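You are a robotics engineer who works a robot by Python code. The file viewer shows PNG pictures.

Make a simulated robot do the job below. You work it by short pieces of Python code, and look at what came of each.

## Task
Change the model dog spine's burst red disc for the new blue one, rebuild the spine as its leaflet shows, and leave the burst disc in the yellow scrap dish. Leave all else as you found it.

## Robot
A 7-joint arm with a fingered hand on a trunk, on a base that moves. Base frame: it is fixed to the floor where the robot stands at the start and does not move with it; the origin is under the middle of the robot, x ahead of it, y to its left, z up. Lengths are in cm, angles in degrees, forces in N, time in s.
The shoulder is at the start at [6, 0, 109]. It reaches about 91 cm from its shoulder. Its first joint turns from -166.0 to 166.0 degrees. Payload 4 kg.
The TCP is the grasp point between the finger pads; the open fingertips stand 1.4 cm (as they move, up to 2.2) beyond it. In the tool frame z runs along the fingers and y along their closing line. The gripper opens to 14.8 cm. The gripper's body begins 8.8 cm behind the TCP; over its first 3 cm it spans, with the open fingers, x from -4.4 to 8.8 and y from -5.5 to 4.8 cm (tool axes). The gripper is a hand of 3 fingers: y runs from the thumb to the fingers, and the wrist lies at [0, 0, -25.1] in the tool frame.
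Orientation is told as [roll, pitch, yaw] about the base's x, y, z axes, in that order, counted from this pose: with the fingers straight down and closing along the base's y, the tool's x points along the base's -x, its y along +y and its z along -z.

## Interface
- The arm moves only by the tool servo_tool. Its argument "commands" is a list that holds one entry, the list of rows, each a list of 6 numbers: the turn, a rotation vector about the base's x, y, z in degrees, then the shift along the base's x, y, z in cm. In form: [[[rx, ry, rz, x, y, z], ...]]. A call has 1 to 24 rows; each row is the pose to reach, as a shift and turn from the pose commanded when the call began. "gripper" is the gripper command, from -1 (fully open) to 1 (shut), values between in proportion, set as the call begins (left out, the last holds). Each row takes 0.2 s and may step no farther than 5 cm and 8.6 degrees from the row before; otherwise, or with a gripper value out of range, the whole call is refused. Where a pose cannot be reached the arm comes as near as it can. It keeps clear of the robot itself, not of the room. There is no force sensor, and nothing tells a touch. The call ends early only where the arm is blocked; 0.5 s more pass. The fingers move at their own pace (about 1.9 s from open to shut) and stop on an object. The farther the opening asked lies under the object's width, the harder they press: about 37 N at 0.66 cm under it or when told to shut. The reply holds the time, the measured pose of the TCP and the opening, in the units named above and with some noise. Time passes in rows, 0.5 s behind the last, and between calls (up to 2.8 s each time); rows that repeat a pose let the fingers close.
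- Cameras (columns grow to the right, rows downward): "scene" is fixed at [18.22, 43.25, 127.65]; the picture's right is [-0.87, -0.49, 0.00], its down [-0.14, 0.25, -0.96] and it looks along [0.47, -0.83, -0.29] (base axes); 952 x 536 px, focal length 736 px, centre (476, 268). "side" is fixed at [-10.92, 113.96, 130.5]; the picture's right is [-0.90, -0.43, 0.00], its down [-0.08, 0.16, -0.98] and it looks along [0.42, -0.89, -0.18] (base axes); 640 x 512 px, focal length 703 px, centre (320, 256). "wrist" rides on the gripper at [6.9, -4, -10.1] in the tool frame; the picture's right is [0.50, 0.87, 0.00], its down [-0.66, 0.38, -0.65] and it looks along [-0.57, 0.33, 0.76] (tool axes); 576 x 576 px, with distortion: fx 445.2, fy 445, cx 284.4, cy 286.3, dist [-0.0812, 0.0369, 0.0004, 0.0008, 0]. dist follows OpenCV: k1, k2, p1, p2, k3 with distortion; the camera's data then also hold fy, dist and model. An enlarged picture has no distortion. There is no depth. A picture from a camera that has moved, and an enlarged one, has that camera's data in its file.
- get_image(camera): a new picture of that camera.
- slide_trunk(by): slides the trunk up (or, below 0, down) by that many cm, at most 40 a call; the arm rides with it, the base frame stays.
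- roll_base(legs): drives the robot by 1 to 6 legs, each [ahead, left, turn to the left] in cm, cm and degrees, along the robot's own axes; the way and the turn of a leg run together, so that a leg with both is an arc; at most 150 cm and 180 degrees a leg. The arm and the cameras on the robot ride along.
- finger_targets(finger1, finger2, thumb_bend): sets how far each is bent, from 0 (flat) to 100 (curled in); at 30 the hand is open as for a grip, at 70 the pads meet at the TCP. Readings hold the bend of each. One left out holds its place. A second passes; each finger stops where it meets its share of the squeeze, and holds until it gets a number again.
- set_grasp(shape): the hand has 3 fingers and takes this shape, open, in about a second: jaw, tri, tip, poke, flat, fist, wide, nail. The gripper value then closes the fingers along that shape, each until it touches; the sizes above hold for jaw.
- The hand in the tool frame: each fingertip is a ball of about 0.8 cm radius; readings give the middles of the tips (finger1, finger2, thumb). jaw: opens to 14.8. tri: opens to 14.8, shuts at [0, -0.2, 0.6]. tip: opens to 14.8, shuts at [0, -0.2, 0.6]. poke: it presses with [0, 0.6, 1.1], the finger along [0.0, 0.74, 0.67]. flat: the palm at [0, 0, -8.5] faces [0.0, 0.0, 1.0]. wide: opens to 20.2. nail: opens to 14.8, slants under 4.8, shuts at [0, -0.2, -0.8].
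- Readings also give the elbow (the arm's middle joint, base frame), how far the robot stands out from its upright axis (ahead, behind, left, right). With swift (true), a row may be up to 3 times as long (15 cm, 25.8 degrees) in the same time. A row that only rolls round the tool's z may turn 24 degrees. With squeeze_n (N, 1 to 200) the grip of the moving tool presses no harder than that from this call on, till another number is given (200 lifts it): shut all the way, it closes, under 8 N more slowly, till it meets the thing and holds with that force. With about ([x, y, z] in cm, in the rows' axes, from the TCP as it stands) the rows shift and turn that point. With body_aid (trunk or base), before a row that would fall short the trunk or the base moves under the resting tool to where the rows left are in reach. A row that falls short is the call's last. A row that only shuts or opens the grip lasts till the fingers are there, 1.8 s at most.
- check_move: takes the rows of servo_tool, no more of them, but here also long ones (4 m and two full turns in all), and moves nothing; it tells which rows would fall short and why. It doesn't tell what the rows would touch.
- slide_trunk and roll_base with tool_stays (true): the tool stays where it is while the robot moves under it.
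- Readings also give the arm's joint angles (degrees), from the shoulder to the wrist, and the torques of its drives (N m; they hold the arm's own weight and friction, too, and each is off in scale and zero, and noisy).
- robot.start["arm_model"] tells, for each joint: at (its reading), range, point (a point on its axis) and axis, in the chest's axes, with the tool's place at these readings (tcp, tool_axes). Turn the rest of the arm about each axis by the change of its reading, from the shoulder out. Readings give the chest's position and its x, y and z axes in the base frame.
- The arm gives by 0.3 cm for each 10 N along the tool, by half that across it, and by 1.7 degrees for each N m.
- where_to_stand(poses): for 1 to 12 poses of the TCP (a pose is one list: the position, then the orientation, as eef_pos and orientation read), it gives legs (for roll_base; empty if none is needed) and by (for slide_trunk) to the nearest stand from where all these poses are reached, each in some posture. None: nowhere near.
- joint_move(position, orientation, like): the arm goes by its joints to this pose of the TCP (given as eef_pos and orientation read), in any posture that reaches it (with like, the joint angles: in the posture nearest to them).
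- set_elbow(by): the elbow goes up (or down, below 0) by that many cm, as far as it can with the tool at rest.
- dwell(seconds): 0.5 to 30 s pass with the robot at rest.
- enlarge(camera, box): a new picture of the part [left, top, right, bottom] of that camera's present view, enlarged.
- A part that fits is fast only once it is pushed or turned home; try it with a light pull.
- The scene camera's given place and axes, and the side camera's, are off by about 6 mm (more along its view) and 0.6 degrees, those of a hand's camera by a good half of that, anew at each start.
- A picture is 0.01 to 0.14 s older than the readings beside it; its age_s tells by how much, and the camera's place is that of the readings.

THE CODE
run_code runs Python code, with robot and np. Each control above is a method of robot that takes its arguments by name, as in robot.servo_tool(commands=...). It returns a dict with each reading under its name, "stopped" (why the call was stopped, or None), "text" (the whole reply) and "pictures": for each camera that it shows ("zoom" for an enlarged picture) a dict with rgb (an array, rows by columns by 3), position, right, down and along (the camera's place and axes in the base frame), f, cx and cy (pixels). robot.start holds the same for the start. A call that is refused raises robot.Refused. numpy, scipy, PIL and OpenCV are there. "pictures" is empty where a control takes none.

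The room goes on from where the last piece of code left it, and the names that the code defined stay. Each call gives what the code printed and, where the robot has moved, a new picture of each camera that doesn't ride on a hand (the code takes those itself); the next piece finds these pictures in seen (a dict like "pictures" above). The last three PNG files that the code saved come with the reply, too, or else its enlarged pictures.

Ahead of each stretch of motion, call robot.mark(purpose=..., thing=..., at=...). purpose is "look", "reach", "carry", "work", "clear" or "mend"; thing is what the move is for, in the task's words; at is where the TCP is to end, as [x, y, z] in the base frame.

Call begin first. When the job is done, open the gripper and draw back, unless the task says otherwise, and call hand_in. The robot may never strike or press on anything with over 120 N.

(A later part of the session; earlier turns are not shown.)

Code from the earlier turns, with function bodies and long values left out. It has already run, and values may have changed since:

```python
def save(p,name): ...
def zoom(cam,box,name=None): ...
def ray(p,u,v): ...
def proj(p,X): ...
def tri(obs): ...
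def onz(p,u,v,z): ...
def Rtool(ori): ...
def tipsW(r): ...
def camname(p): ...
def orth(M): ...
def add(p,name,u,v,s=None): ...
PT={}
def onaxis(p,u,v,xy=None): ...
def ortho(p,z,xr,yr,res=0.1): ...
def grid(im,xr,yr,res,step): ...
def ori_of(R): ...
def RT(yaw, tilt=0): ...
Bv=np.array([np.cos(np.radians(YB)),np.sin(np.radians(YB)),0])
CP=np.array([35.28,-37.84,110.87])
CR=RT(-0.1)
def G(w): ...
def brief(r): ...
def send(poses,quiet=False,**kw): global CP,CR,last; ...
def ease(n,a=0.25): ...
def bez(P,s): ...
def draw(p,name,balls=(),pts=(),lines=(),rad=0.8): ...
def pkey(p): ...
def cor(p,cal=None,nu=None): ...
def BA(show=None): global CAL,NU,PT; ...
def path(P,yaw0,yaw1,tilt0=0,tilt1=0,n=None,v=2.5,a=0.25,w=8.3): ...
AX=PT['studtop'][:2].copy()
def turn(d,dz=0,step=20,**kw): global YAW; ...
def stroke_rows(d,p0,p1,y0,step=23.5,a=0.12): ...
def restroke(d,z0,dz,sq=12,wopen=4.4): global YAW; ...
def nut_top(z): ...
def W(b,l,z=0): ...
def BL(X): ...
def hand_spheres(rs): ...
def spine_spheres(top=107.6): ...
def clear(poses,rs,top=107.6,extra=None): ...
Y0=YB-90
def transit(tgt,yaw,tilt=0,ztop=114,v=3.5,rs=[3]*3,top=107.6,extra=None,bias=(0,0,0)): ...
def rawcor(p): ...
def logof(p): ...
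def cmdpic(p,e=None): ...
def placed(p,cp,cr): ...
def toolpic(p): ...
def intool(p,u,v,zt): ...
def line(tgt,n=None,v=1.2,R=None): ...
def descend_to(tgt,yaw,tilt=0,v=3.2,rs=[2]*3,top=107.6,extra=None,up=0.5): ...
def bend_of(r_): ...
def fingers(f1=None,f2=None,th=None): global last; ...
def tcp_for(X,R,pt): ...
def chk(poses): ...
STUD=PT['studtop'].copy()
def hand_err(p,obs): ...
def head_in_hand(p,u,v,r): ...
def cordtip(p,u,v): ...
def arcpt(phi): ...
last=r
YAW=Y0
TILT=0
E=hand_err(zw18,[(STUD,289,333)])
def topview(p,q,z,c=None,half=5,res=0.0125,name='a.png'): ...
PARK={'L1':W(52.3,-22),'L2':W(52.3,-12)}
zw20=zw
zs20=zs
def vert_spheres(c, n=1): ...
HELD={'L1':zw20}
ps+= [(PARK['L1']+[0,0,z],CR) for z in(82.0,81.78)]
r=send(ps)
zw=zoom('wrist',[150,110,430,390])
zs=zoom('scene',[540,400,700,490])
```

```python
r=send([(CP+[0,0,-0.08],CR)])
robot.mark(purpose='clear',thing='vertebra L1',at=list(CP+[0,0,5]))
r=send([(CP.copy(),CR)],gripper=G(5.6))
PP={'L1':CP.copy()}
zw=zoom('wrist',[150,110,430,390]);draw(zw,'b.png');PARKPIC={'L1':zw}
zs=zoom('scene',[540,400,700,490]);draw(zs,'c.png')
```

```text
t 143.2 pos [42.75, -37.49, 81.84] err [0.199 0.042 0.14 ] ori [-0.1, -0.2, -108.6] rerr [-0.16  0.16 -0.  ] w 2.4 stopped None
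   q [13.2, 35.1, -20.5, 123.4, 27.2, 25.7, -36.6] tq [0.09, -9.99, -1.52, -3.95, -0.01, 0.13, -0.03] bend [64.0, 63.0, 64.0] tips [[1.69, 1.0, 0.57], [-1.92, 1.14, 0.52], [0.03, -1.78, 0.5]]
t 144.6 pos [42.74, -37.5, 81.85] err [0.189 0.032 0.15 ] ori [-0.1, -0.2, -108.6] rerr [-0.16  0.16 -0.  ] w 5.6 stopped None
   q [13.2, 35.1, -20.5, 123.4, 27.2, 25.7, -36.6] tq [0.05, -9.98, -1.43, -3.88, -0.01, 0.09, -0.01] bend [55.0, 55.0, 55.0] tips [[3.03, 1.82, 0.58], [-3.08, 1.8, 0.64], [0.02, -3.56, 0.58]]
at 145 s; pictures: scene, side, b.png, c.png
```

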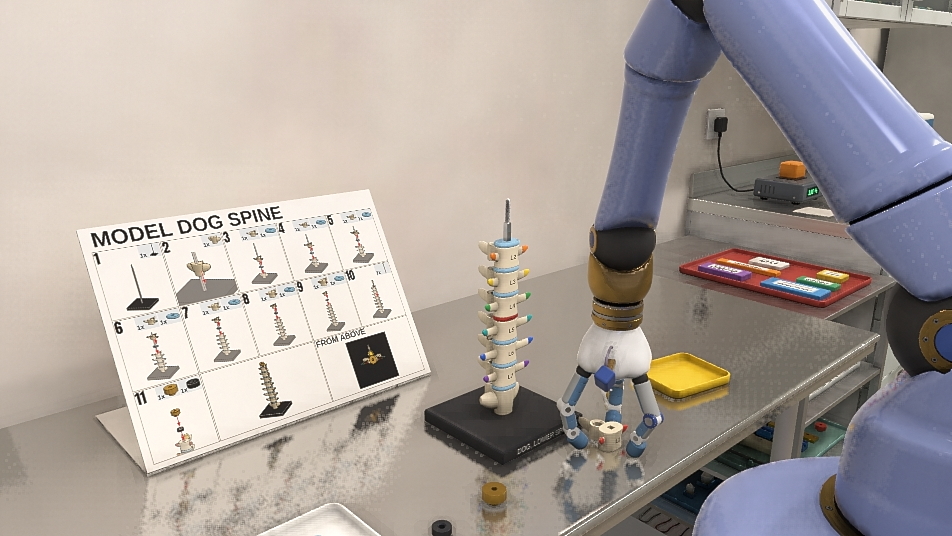

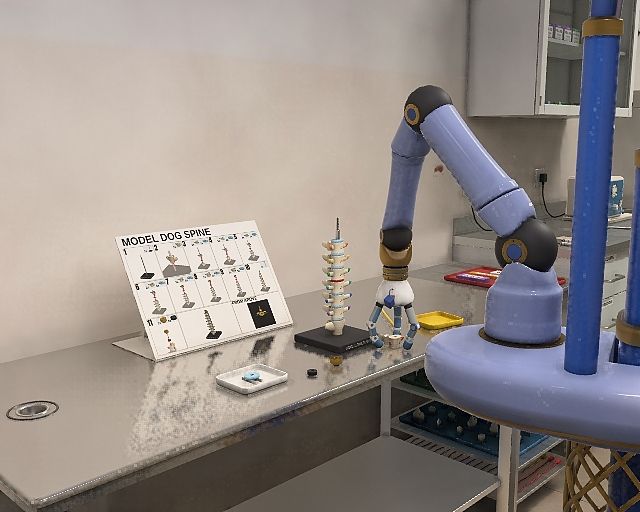

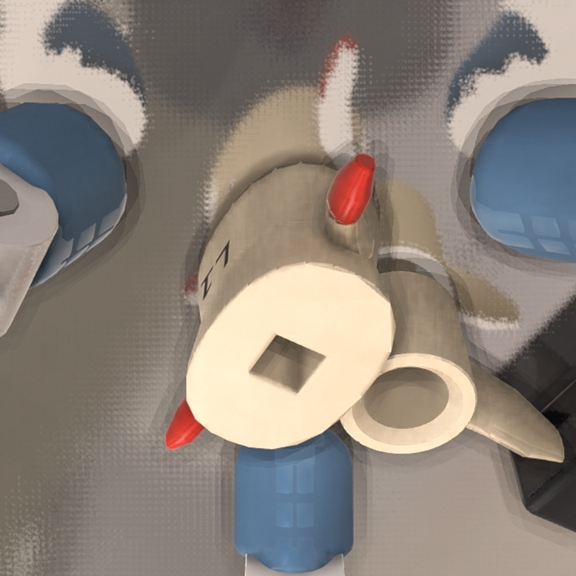

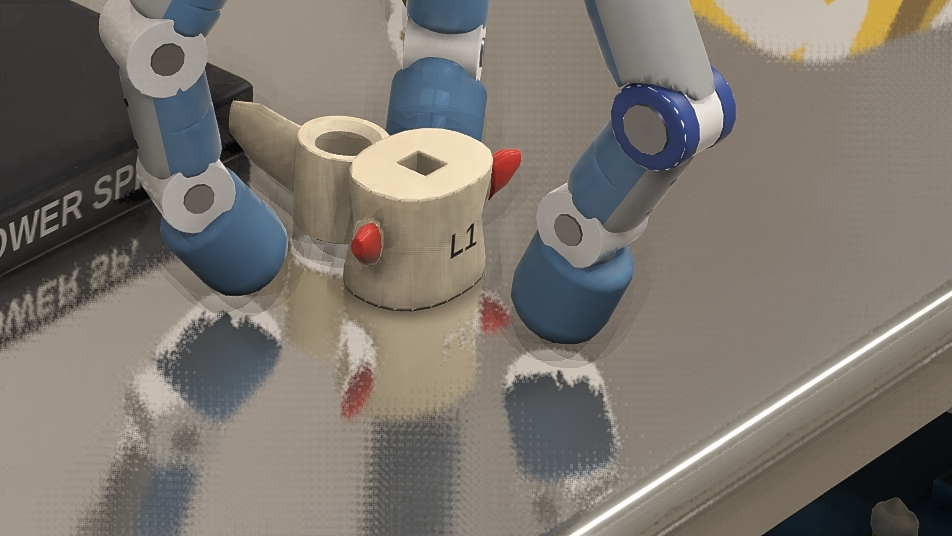

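```python
AXC=np.array([56.76,-36.14])   # commanded place of the rod for the upright hand
robot.mark(purpose='reach',thing='vertebra L2 with its disc',at=[AX[0],AX[1],103.7])
def up_over(tgt,yaw,tilt=0,v=3.8,rs=[3.6]*3,top=107.6,extra=None,zt=118,lift=0):
    """from the table: straight up, over the rod, ending above it"""
    a=CP.copy();b=np.array(tgt,float);h=lambda p,z:np.r_[p[:2],z]
    ps=path([a,h(a,a[2]+4),h(a,(a[2]+zt)/2),h(a,zt),h((a+b)/2,zt+1),h(b,zt),b],YAW,yaw,TILT,tilt,v=v)
    clear(ps,rs,top,extra);return ps
a=CP.copy();b=np.r_[AXC,103.62];h=lambda p,z:np.r_[p[:2],z]
P=[a,h(a,95),h(a,115),h(a,122),h(b,122),h(b,118),h(b,110),b]
ps=path(P,YAW,Y0,v=4.6);print(len(ps));clear(ps,[3.6]*3,top=104.4)
print([BL(p).round(1) for p,R in ps])
```

```text
27
clear spine [7.2 7.1 7.2 7.3 7.3 7.1 7.2 7.7 7.5 7.3 7.4 7.5 7.5 7.3 6.9 6.4 5.7 4.7 3.7 2.7 2.1 2.  1.9 1.3 0.9 0.8 0.8] min over table 1.04
[array([ 52.3, -22. ,  82.5]), array([ 52.3, -22. ,  84.1]), array([ 52.3, -22. ,  86.3]), array([ 52.3, -22. ,  89.4]), array([ 52.4, -22. ,  93.1]), array([ 52.5, -21.9,  97.5]), array([ 52.7, -21.8, 101.8]), array([ 53.2, -21.6, 105.8]), array([ 53.8, -21.3, 109.2]), array([ 54.7, -20.9, 112.1]), array([ 55.7, -20.5, 114.4]), array([ 56.9, -19.9, 116.1]), array([ 58.2, -19.4, 117.2]), array([ 59.5, -18.8, 117.9]), array([ 60.7, -18.2, 118. ]), array([ 61.9, -17.7, 117.6]), array([ 62.9, -17.2, 116.9]), array([ 63.8, -16.8, 115.8]), array([ 64.4, -16.5, 114.4]), array([ 64.9, -16.3, 112.7]), array([ 65.1, -16.2, 110.7]), array([ 65.3, -16.2, 108.8]), array([ 65.3, -16.2, 107.2]), array([ 65.3, -16.1, 105.8]), array([ 65.3, -16.1, 104.7]), array([ 65.3, -16.1, 104. ]), array([ 65.3, -16.1, 103.6])]
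at 145 s; pictures: none, as the robot has not moved
```

```python
def flow(P,yaw1=None,tilt1=None,v=3.5,acc=0.8,dec=0.45,w=8.0,rs=(0.05,0.9),pt=None,yaw0=None,tilt0=None):
    """Bezier P of the TCP (or tool point pt), even speed with soft ends; the turn runs over the share rs of the way"""
    y0=YAW if yaw0 is None else yaw0;t0=TILT if tilt0 is None else tilt0
    yaw1=y0 if yaw1 is None else yaw1;tilt1=t0 if tilt1 is None else tilt1
    u=np.linspace(0,1,400);X=np.array([bez(P,s) for s in u]);S=np.r_[0,np.cumsum(np.linalg.norm(np.diff(X,axis=0),axis=1))];Ltot=S[-1]
    f=np.clip((S/Ltot-rs[0])/(rs[1]-rs[0]),0,1);f=0.6*f+0.4*(f*f*(3-2*f))
    ang=np.hypot(yaw1-y0,tilt1-t0)*f
    vv=np.minimum(v,np.minimum(np.sqrt(2*acc*S+0.1),np.sqrt(2*dec*(Ltot-S)+0.04)))
    dt=np.maximum(np.diff(S)/((vv[1:]+vv[:-1])/2),np.diff(ang)/w);T=np.r_[0,np.cumsum(dt)]
    n=int(np.ceil(T[-1]));out=[]
    for t in np.linspace(0,T[-1],n+1)[1:]:
        g=np.interp(t,T,f);R=RT(y0+(yaw1-y0)*g,t0+(tilt1-t0)*g);p=np.array([np.interp(t,T,X[:,k]) for k in range(3)])
        out.append((p if pt is None else p-R@pt,R))
    return out
ps=flow([a,h(a,95),h(a,113),h(a,120),h(b,121),h(b,117),h(b,110),b],v=3.8);print(len(ps));clear(ps,[3.6]*3,top=104.4)
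r=send(ps)
zw=zoom('wrist',[150,110,430,390]);draw(zw,'b.png');zw21=zw
zs=zoom('scene',[420,190,600,291]);draw(zs,'c.png',balls=tipsW(r))
```

```text
21
clear spine [7.2 7.1 7.3 7.3 7.3 7.2 7.  7.3 7.4 7.1 6.8 6.5 5.6 3.9 2.5 2.1 1.9 1.5 0.9 0.8 0.8] min over table 0.87
t 149.3 pos [56.76, -36.3, 103.66] err [ 0.   -0.16  0.04] ori [-0.1, 0.0, -108.6] rerr [0.03 0.09 0.  ] w 5.6 stopped None
   q [0.0, 29.5, -30.5, 85.2, 15.5, 69.6, -14.2] tq [0.35, -10.14, -1.8, -7.32, 0.05, 0.12, -0.1] bend [55.0, 55.0, 55.0] tips [[3.17, 1.84, 0.62], [-3.08, 1.8, 0.64], [0.02, -3.56, 0.58]]
at 149 s; pictures: scene, side, b.png, c.png
```

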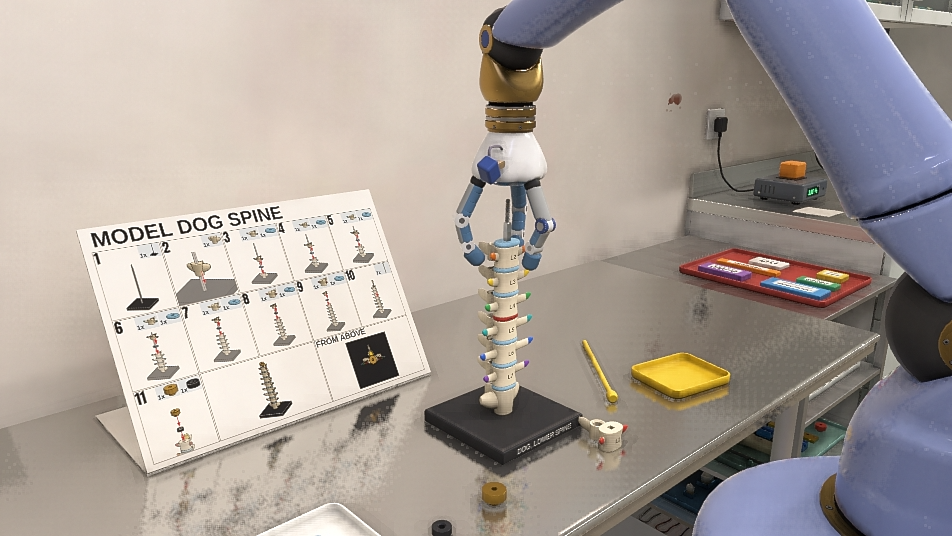

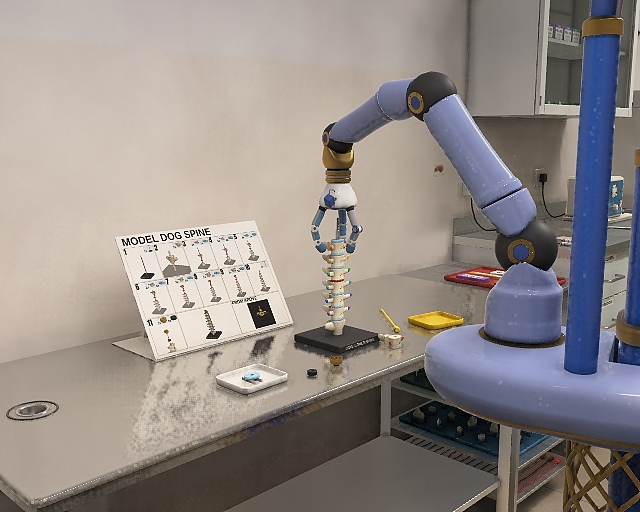

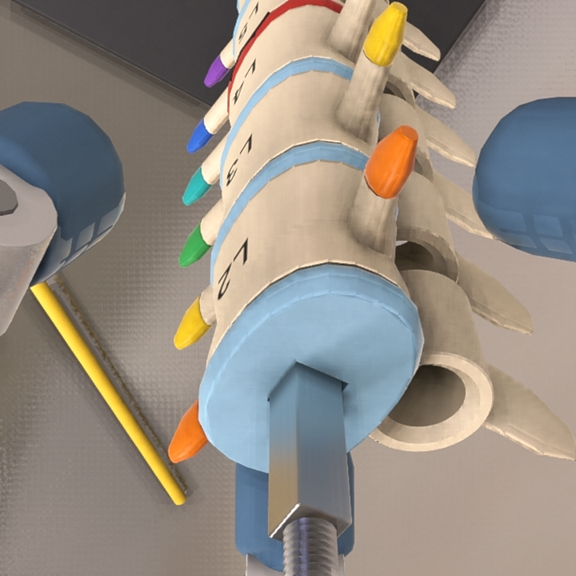

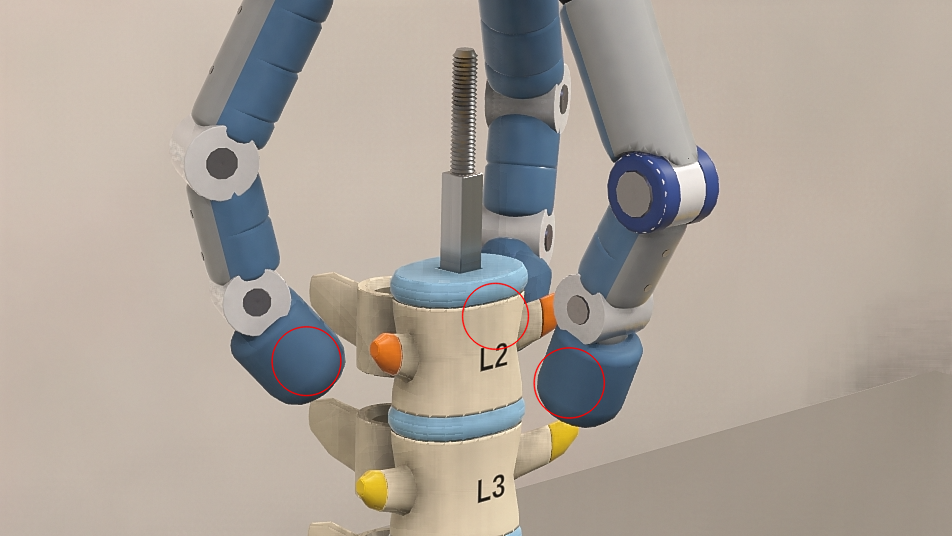

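```python
r=send(line(CP+W(0.13,0.07,0),n=1),quiet=True)
r=send([(CP.copy(),CR)],gripper=1,squeeze_n=10)
zw=zoom('wrist',[150,110,430,390]);draw(zw,'a.png')
robot.mark(purpose='carry',thing='vertebra L2 with its disc',at=list(PARK['L2']+[0,0,81.8]))
if 2.0<r['gripper_width']<3.0:
    r=send(line(CP+[0,0,9.8],v=1.2))
zw=zoom('wrist',[150,110,430,390]);draw(zw,'b.png');HELD['L2']=zw
zs=zoom('scene',[420,155,600,256]);draw(zs,'c.png')
```

```text
t 151.5 pos [56.95, -36.24, 103.65] err [ 0.044 -0.125  0.03 ] ori [-0.1, 0.0, -108.6] rerr [0.03 0.09 0.  ] w 2.44 stopped None
   q [0.0, 29.9, -30.4, 84.8, 15.6, 69.7, -14.1] tq [0.03, -10.43, -1.7, -6.91, 0.12, 0.02, -0.09] bend [63.0, 63.0, 64.0] tips [[1.85, 0.97, 0.57], [-1.78, 1.07, 0.62], [-0.04, -1.93, 0.63]]
t 154.2 pos [57.0, -36.24, 113.55] err [ 0.094 -0.125  0.13 ] ori [0.0, 0.0, -108.6] rerr [0. 0. 0.] w 2.27 stopped None
   q [1.3, 27.2, -30.8, 70.8, 13.6, 85.6, -11.9] tq [-0.13, -10.22, -1.64, -7.46, -0.01, 0.14, -0.01] bend [64.0, 63.0, 64.0] tips [[1.65, 1.11, 0.5], [-1.88, 1.05, 0.65], [-0.02, -1.8, 0.53]]
at 154 s; pictures: scene, side, a.png, b.png, c.png
```

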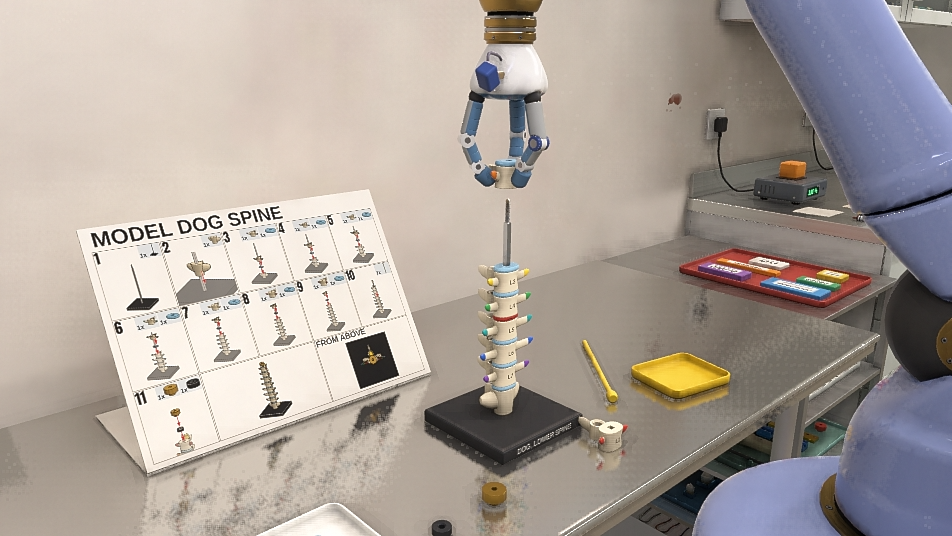

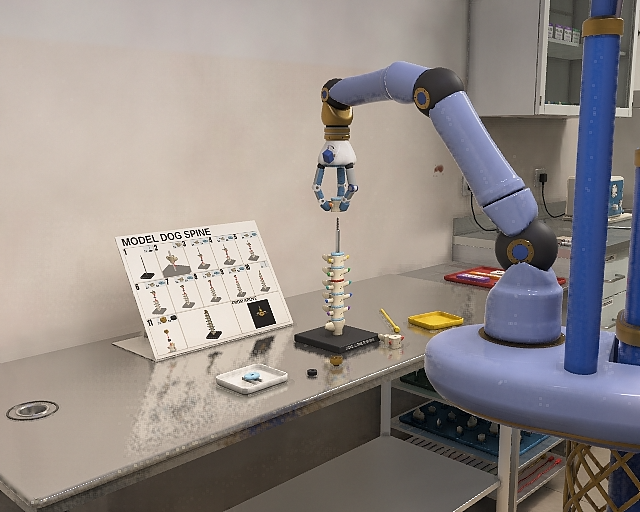

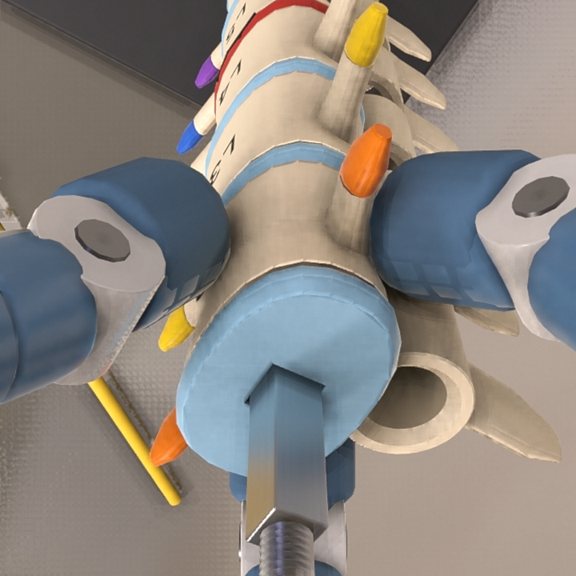

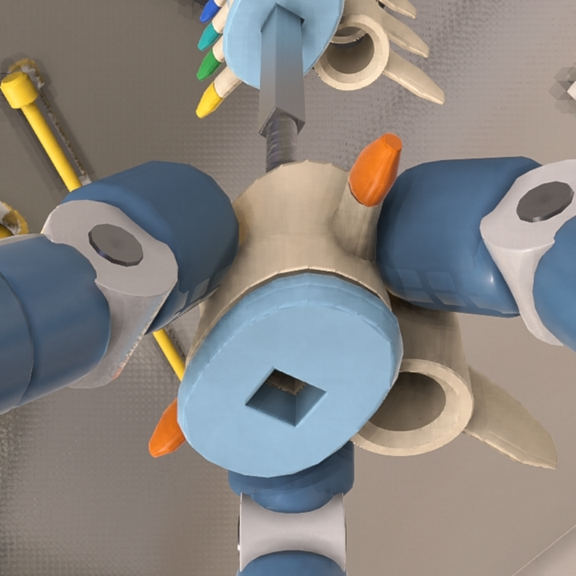

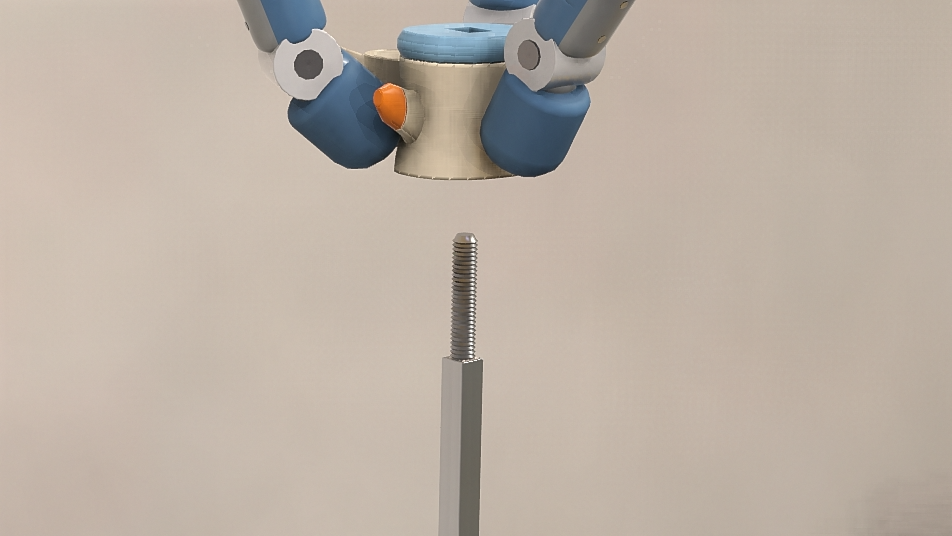

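```python
def down_to(b,v=2.8,up=1.0,top=104.4,rs=[2]*3,extra=None,**kw):
    a=CP.copy();b=np.array(b,float)
    ps=flow([a,h(a+(b-a)*0.5,a[2]+up),h(b,a[2]+up),h(b,(a[2]+b[2])/2),h(b,b[2]+3),b],v=v,acc=0.5,dec=0.35,**kw)
    clear(ps,rs,top,extra);print(len(ps));return ps
ps=down_to(PARK['L2']+[0,0,81.68],top=101.2,extra=vert_spheres(np.array([0,0,0.6])))
r=send(ps)
zw=zoom('wrist',[150,110,430,390]);draw(zw,'b.png')
zs=zoom('scene',[480,430,640,520]);draw(zs,'c.png')
```

```text
clear spine [0.9 1.4 2.  3.  3.9 4.9 6.1 6.9 6.4 6.4 6.6 6.8 7.  7.1 7.  7.2 7.1 7.2 7.2 7.1] min over table -0.82
20
t 158.6 pos [45.99, -28.06, 81.71] err [ 0.249 -0.005  0.03 ] ori [-0.1, 0.0, -108.6] rerr [0.03 0.09 0.  ] w 2.33 stopped None
   q [-0.5, 34.2, -18.5, 125.0, 25.6, 24.5, -20.1] tq [0.02, -9.64, -0.98, -3.11, 0.09, 0.08, -0.05] bend [63.0, 63.0, 64.0] tips [[1.84, 1.0, 0.56], [-1.77, 1.04, 0.55], [-0.02, -1.8, 0.53]]
at 159 s; pictures: scene, side, b.png, c.png
```

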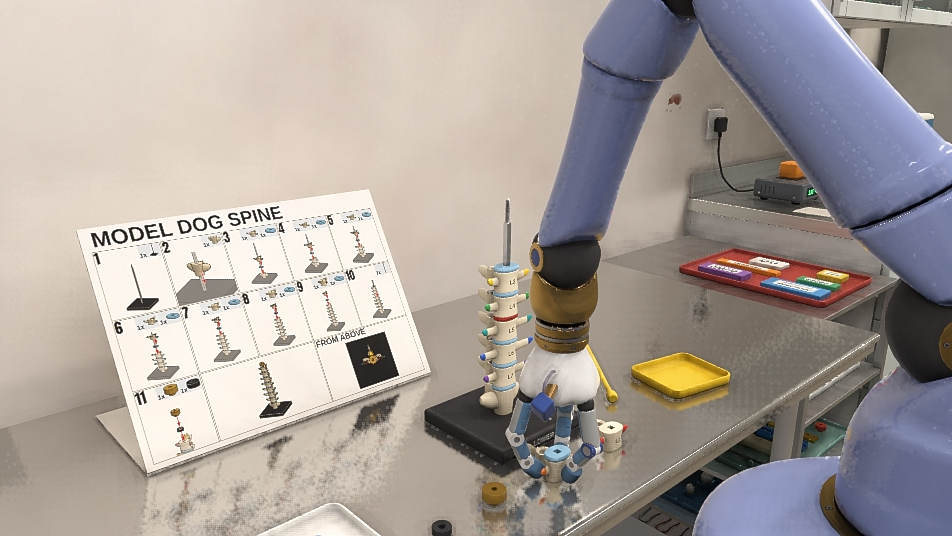

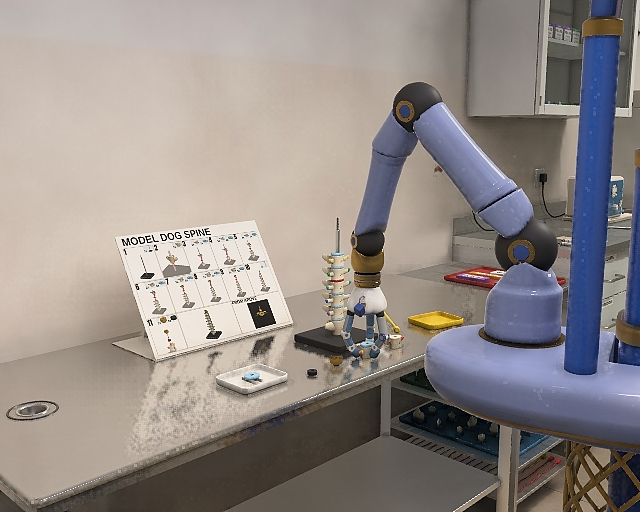

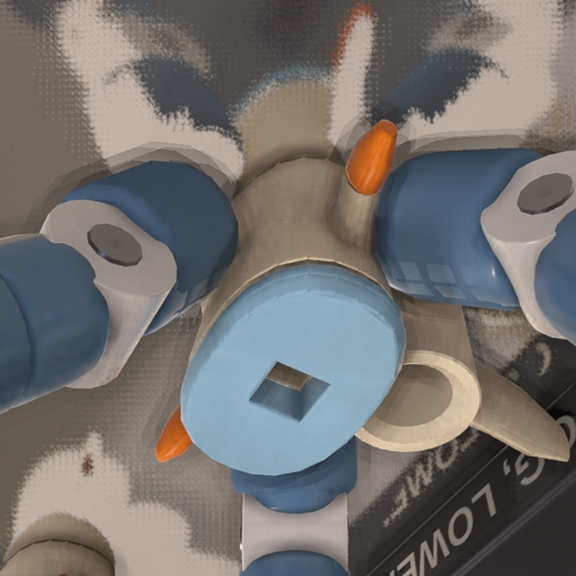

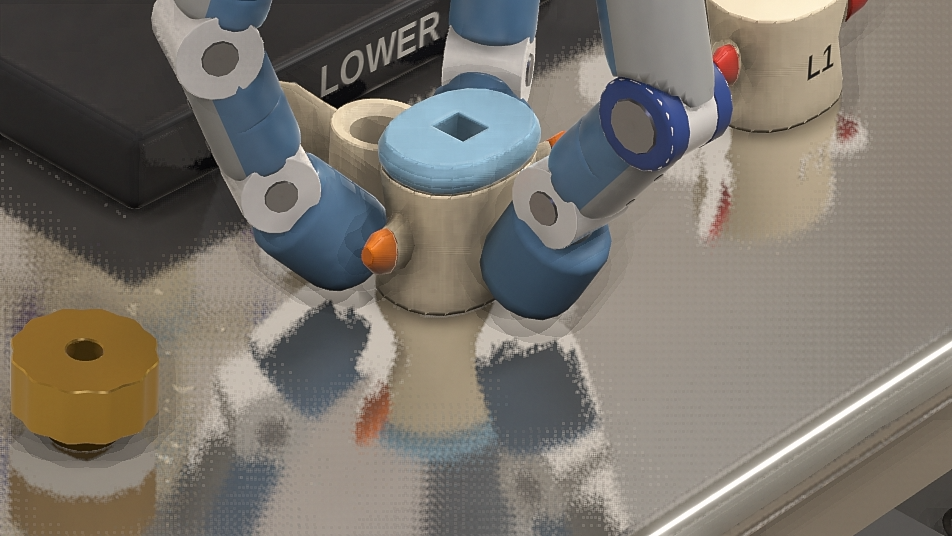

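```python
robot.mark(purpose='clear',thing='vertebra L2 with its disc',at=list(CP+[0,0,6]))
r=send([(CP.copy(),CR)],gripper=G(5.4))
PP['L2']=CP.copy()
zw=zoom('wrist',[150,110,430,390]);draw(zw,'b.png');PARKPIC['L2']=zw
zs=zoom('scene',[600,350,800,520]);draw(zs,'c.png',lines=[[W(b_,-45,80),W(b_,-20,80)] for b_ in(44,45,46)],pts=[W(51,-31.5,80)])
zd=zoom('side',[340,310,470,414]);draw(zd,'a.png',lines=[[W(b_,-45,80),W(b_,-5,80)] for b_ in(44,45,46)],pts=[W(51,-31.5,80)])
```

```text
t 160.0 pos [45.99, -28.06, 81.7] err [ 0.249 -0.005  0.02 ] ori [-0.1, 0.0, -108.6] rerr [0.03 0.09 0.  ] w 5.32 stopped None
   q [-0.4, 34.2, -18.5, 125.0, 25.7, 24.4, -20.2] tq [0.09, -9.58, -1.23, -3.75, 0.02, 0.07, -0.04] bend [56.0, 56.0, 56.0] tips [[3.0, 1.79, 0.59], [-3.04, 1.84, 0.65], [-0.01, -3.5, 0.64]]
at 160 s; pictures: scene, side, b.png, c.png, a.png
```

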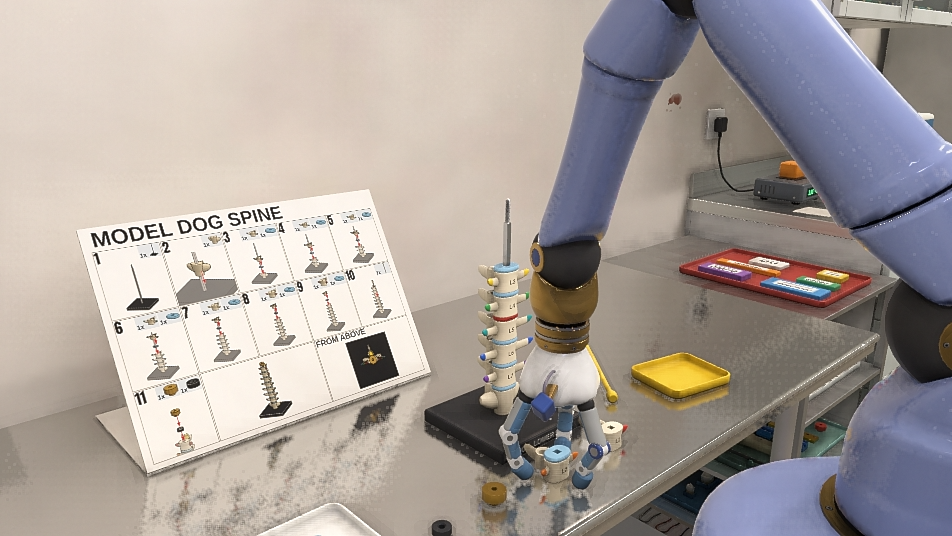

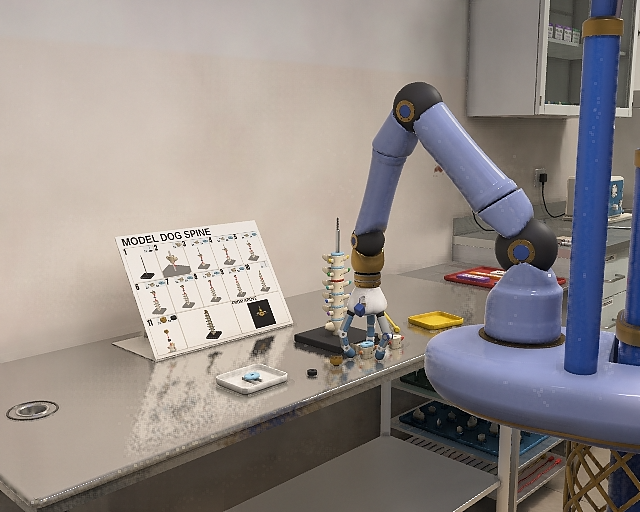

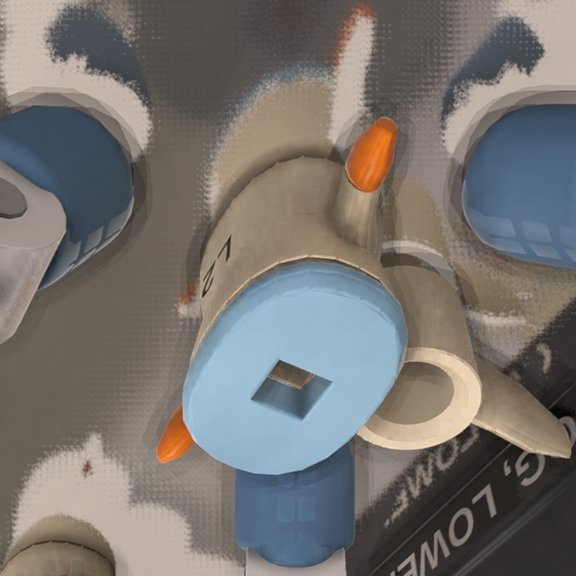

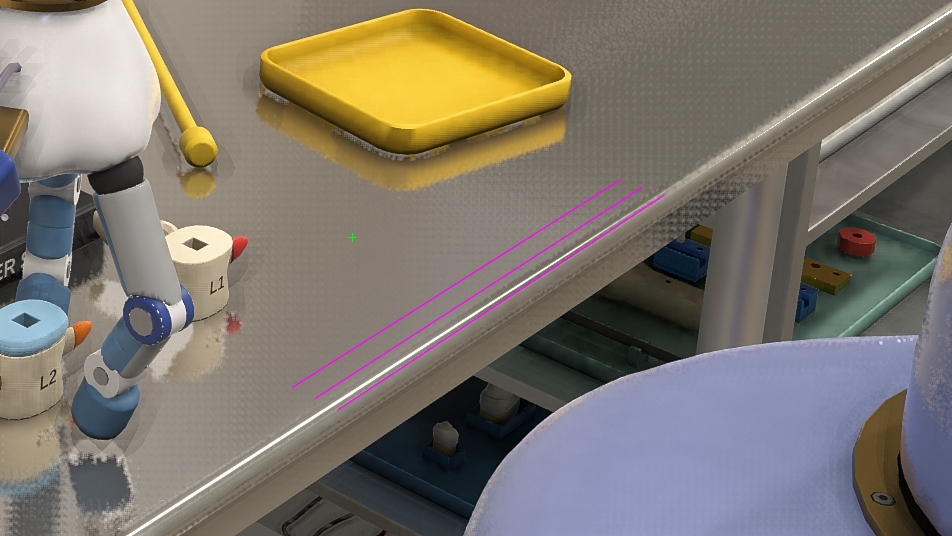

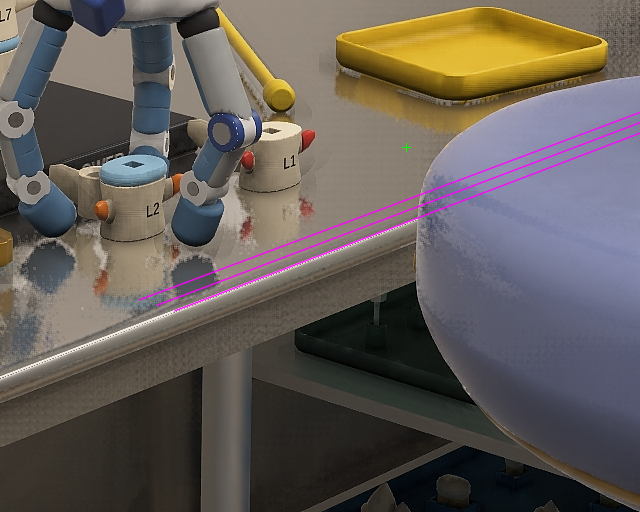

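```python
TH=34
R4=RT(Y0,TH)
PIN4=np.array([0,1.02,0.6])
A3=np.r_[AX,0]
G4=A3+1.4*Bv+[0,0,95.4+1.35]      # where the pinch line is to lie
E4=np.array([-0.05,-0.3,0.08])
hv=tcp_for(G4+[0,0,7.0],R4,PIN4)-E4
a=CP.copy()
ps=flow([a,h(a,92),h(a,104),hv+W(-9,0,1.5),hv+W(-3,0,0.5),hv],Y0,TH,v=3.0,rs=(0.2,0.8))
clear(ps,[3.3,3.3,11],top=101.2);print(len(ps))
dn=[(hv-[0,0,d],R4) for d in np.arange(1,7.1,1)]
clear(dn,[3.3,3.3,11],top=101.2);clear(dn[-1:],[2.05,2.05,11],top=101.2)
pk=tcp_for(W(52,-31.5,81.3),R4,PIN4)
chk(ps[1::2]+[dn[-1],(hv+[0,0,10],R4),(hv+W(-6,-10,8),R4),(pk+[0,0,20],R4),(pk+[0,0,10],R4),(pk,R4)])
```

```text
clear spine [7.2 7.1 7.3 7.2 7.5 7.6 7.3 6.7 5.8 4.7 3.  1.7 1.2 1.3 1.6 1.8] min over table 0.83
16
clear spine [1.8 1.3 0.8 0.7 0.7 0.5 0.3] min over table 9.05
clear spine [-0.5] min over table 9.05
every row is in reach
fingertips at the last pose, as now bent (base frame): [[40.9, -43.9, 81.7], [39.0, -49.6, 81.7], [35.8, -45.3, 78.8]]
at 160 s; pictures: scene, side
```

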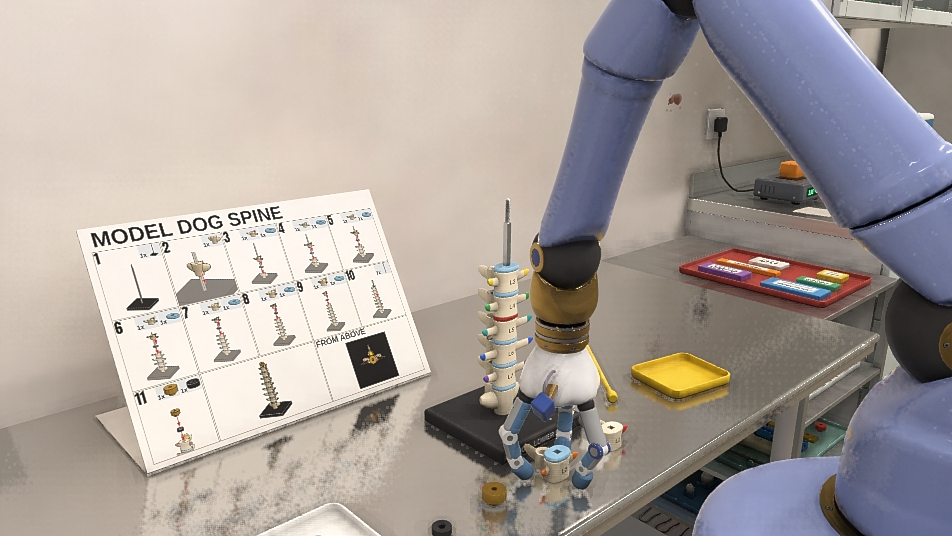

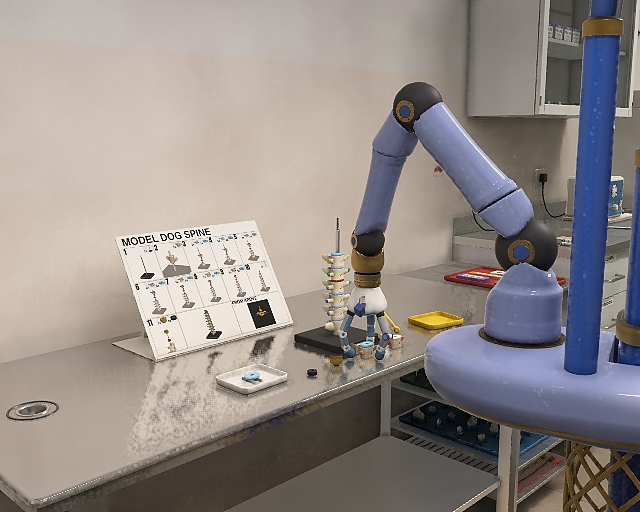

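```python
robot.mark(purpose='reach',thing='vertebra L4, with L3 and their discs on it',at=list(tcp_for(G4,R4,PIN4)))
r=send(ps[:4],squeeze_n=200,quiet=True)
r=fingers(56.5,56.5,10)
a=CP.copy()
ps=flow([a,h(a,104),hv+W(-9,0,1.5),hv+W(-3,0,0.5),hv],Y0,TH,v=3.0,rs=(0.05,0.8),tilt0=float(last['orientation'][0]))
clear(ps,[3.3,3.3,9],top=101.2)
if last['fingertips'][2][1]<-6:
    r=send(ps);TILT=TH
zw=zoom('wrist',[100,60,460,420]);draw(zw,'b.png',pts=[STUD]);zw22=zw
zs=zoom('scene',[400,160,640,340]);draw(zs,'c.png',balls=tipsW(r))
```

```text
t 162.5 pos [45.88, -28.15, 88.36] err [ 0.081  0.003 -0.075] ori [0.5, -0.2, -108.5] rerr [-0.21  0.    0.1 ] w 10.41 stopped None
   q [-6.6, 24.4, -25.4, 125.0, 18.3, 33.6, -13.7] tq [0.0, -8.29, -1.37, -4.7, 0.0, 0.07, -0.03] bend [56.0, 56.0, 32.0] tips [[2.91, 1.67, 0.65], [-2.92, 1.74, 0.57], [0.01, -9.8, -0.29]]
clear spine [7.3 7.4 7.6 7.6 7.1 6.3 5.3 3.5 2.  1.2 1.3 1.6 1.8] min over table 7.57
t 165.6 pos [57.19, -36.37, 103.63] err [ 0.106 -0.141  0.033] ori [34.0, -0.1, -108.5] rerr [-0.09  0.03  0.1 ] w 11.42 stopped None
   q [-7.1, 9.9, -31.8, 120.1, 23.7, 18.7, -24.5] tq [0.35, -6.44, -0.68, -6.87, 0.12, -0.8, -0.02] bend [56.0, 56.0, 21.0] tips [[2.91, 1.67, 0.65], [-2.92, 1.74, 0.57], [-0.02, -10.89, -1.0]]
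at 166 s; pictures: scene, side, b.png, c.png
```

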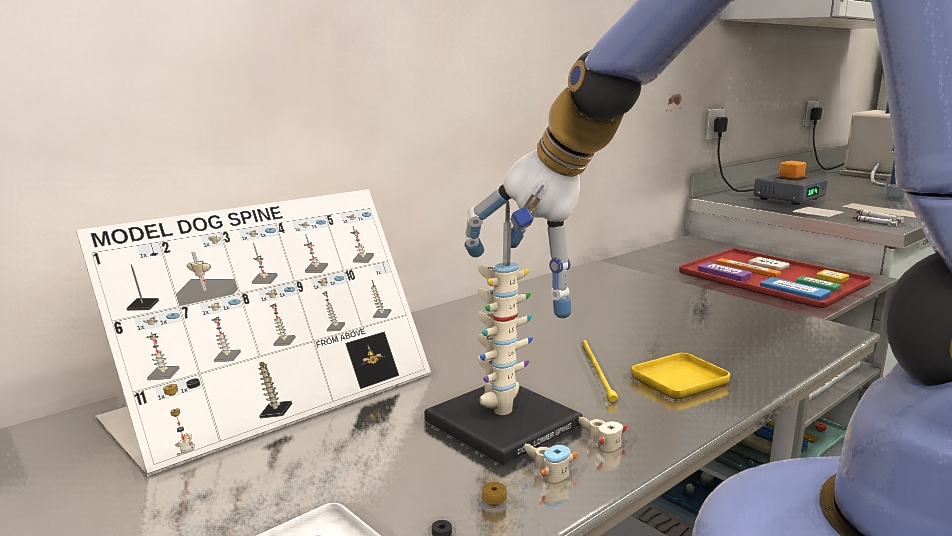

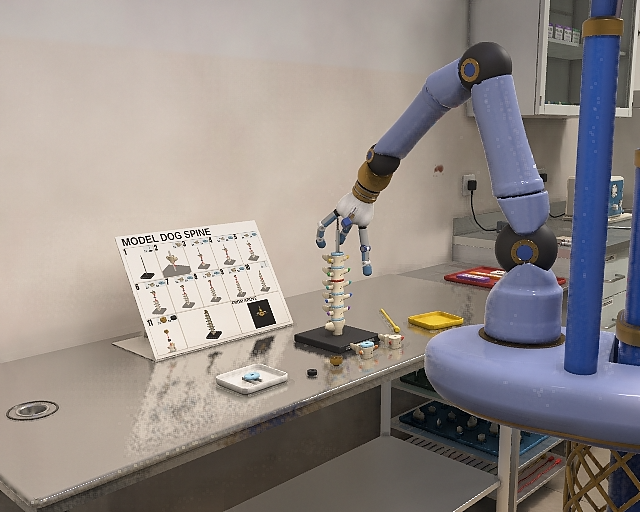

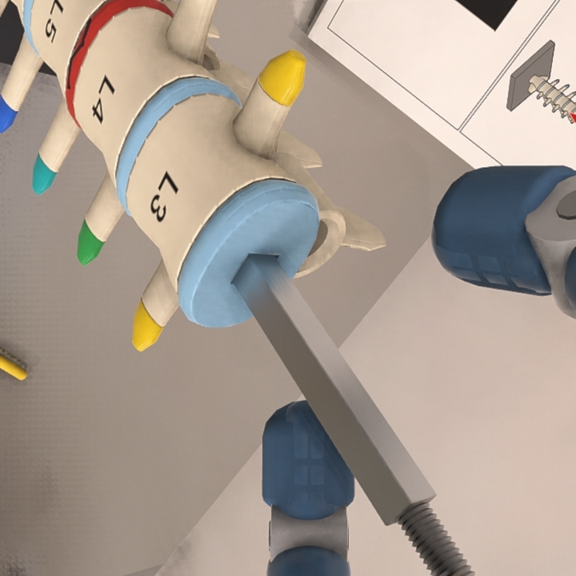

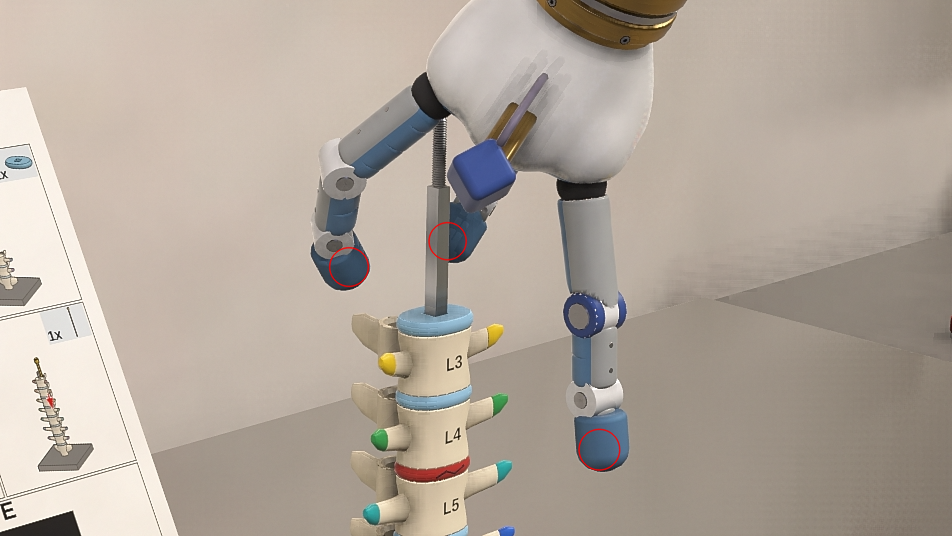

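```python
print(onaxis(zs20,462,359),onaxis(zs20,465,236))
ZSH=107.25
E4=hand_err(zw22,[(A3+[0,0,ZSH],413,508),(A3+[0,0,101.8],256,272)]);print(E4,BL(E4))
tg=tcp_for(G4,R4,PIN4)-E4
r=send(line(tg,v=1.2))
zw=zoom('wrist',[140,110,500,470]);draw(zw,'b.png');zw23=zw
zs=zoom('scene',[410,190,620,350]);draw(zs,'c.png',balls=tipsW(r))
zd=zoom('side',[285,205,395,305]);draw(zd,'a.png')
```

```text
(np.float64(107.29), 0.01) (np.float64(110.18), 0.01)
[-0.116 -0.21  -0.003] [-0.042 -0.236 -0.003]
t 167.6 pos [57.21, -36.4, 96.72] err [ 0.06  -0.081  0.04 ] ori [34.1, -0.2, -108.7] rerr [-0.22 -0.03 -0.1 ] w 11.42 stopped None
   q [11.0, 16.8, -12.5, 124.6, 48.0, 7.1, -49.5] tq [0.4, -8.26, -0.37, -6.41, 0.07, -0.33, -0.06] bend [56.0, 56.0, 21.0] tips [[2.91, 1.67, 0.65], [-2.92, 1.74, 0.57], [-0.02, -10.89, -1.0]]
at 168 s; pictures: scene, side, b.png, c.png, a.png
```

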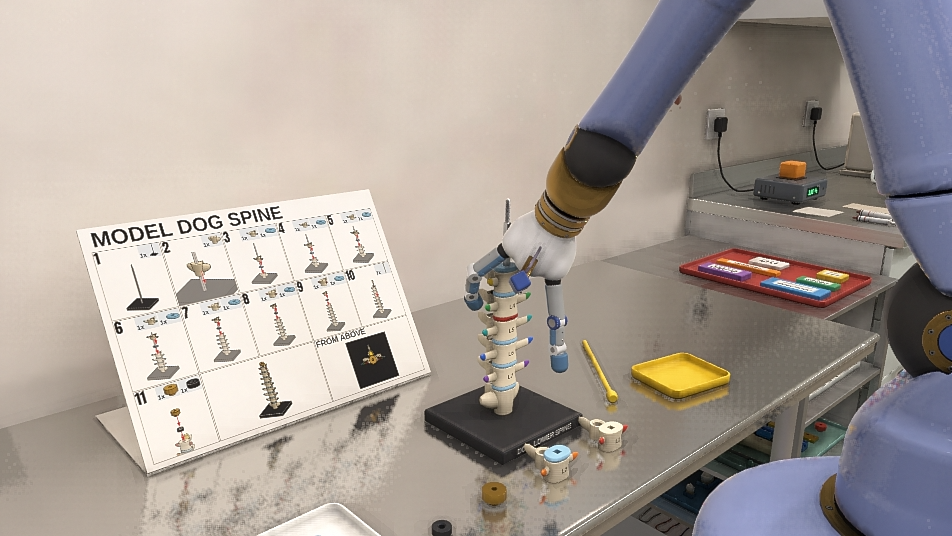

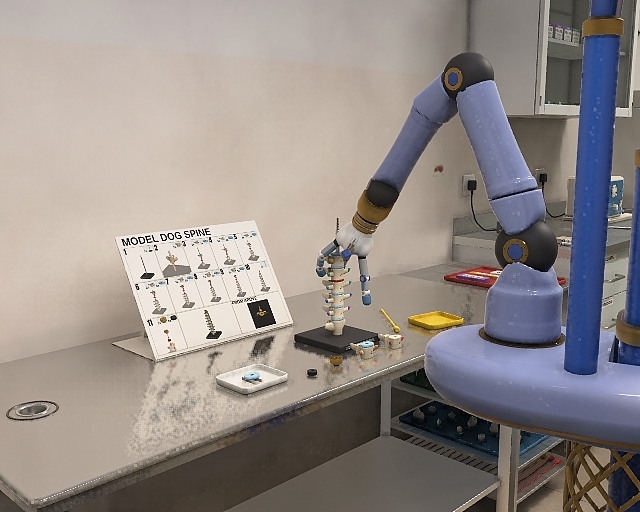

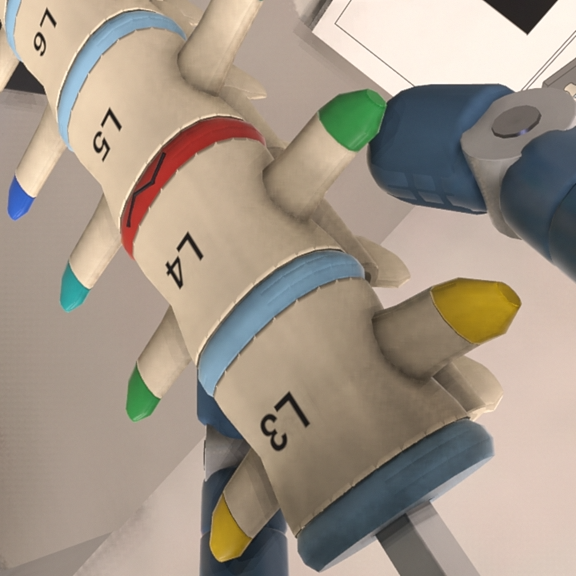

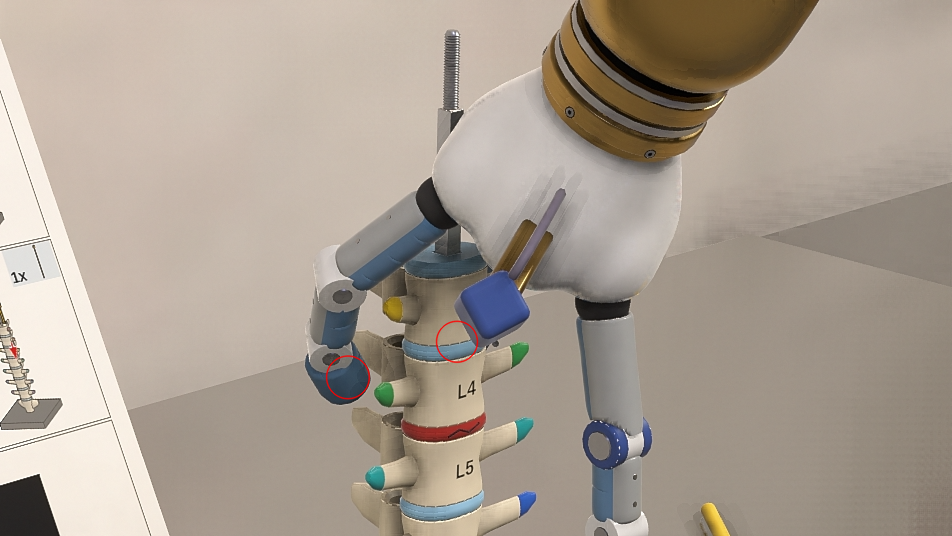

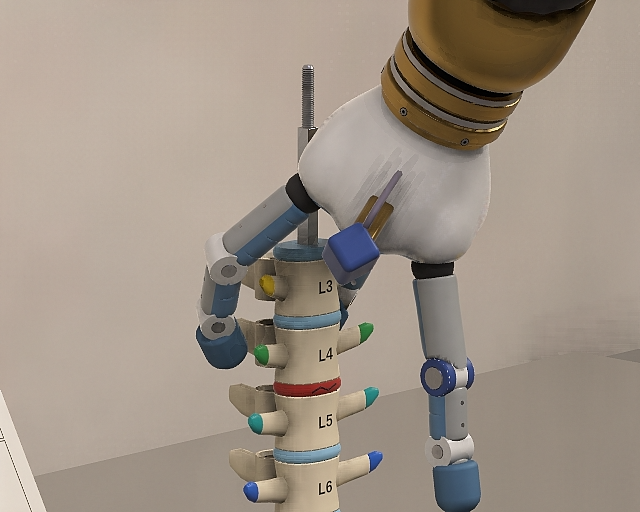

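```python
print(PT['L4txt'],PT['L4l'],PT['L4r'])
for n,u,v in(('L4txt',203,259),('L4l',376,101),('L4r',135,417),('L3r',228,557),('L3l',513,297)):
    print(n,BL(hand_err(zw23,[(PT[n],u,v)])-E4))
E=hand_err(zw23,[(PT[n],u,v) for n,u,v in(('L4txt',203,259),('L4l',376,101),('L4r',135,417),('L3r',228,557),('L3l',513,297))])
print('off (b,l,z)',BL(E-E4))
```

```text
[ 55.835 -35.719  96.452] [ 57.644 -32.586  97.376] [ 55.114 -40.075  97.397]
L4txt [-0.101  0.145 -0.45 ]
L4l [ 0.112 -0.04  -0.048]
L4r [ 0.067  0.025 -0.044]
L3r [-0.031 -0.056 -0.15 ]
L3l [ 0.111 -0.06  -0.084]
off (b,l,z) [-0.056  0.048 -0.131]
at 168 s; pictures: none, as the robot has not moved
```

```python
r=send(line(CP+W(-0.04,0.02,0.05),n=1),squeeze_n=16,quiet=True)
r=fingers(65.5,65.5)
zw=zoom('wrist',[140,110,500,470]);draw(zw,'b.png');zw24=zw
zs=zoom('scene',[440,245,590,345]);draw(zs,'c.png',balls=tipsW(r)[:2])
zd=zoom('side',[295,230,385,302]);draw(zd,'a.png')
```

```text
t 169.2 pos [57.23, -36.39, 96.74] err [ 0.112 -0.103  0.01 ] ori [34.1, -0.2, -108.7] rerr [-0.22 -0.03 -0.1 ] w 10.69 stopped None
   q [11.0, 16.8, -12.5, 124.6, 47.9, 7.2, -49.4] tq [0.12, -7.84, -0.5, -6.0, 0.06, -0.33, -0.02] bend [64.0, 64.0, 25.0] tips [[1.64, 0.86, 0.6], [-1.64, 0.87, 0.59], [0.05, -11.03, -1.2]]
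at 169 s; pictures: scene, side, b.png, c.png, a.png
```

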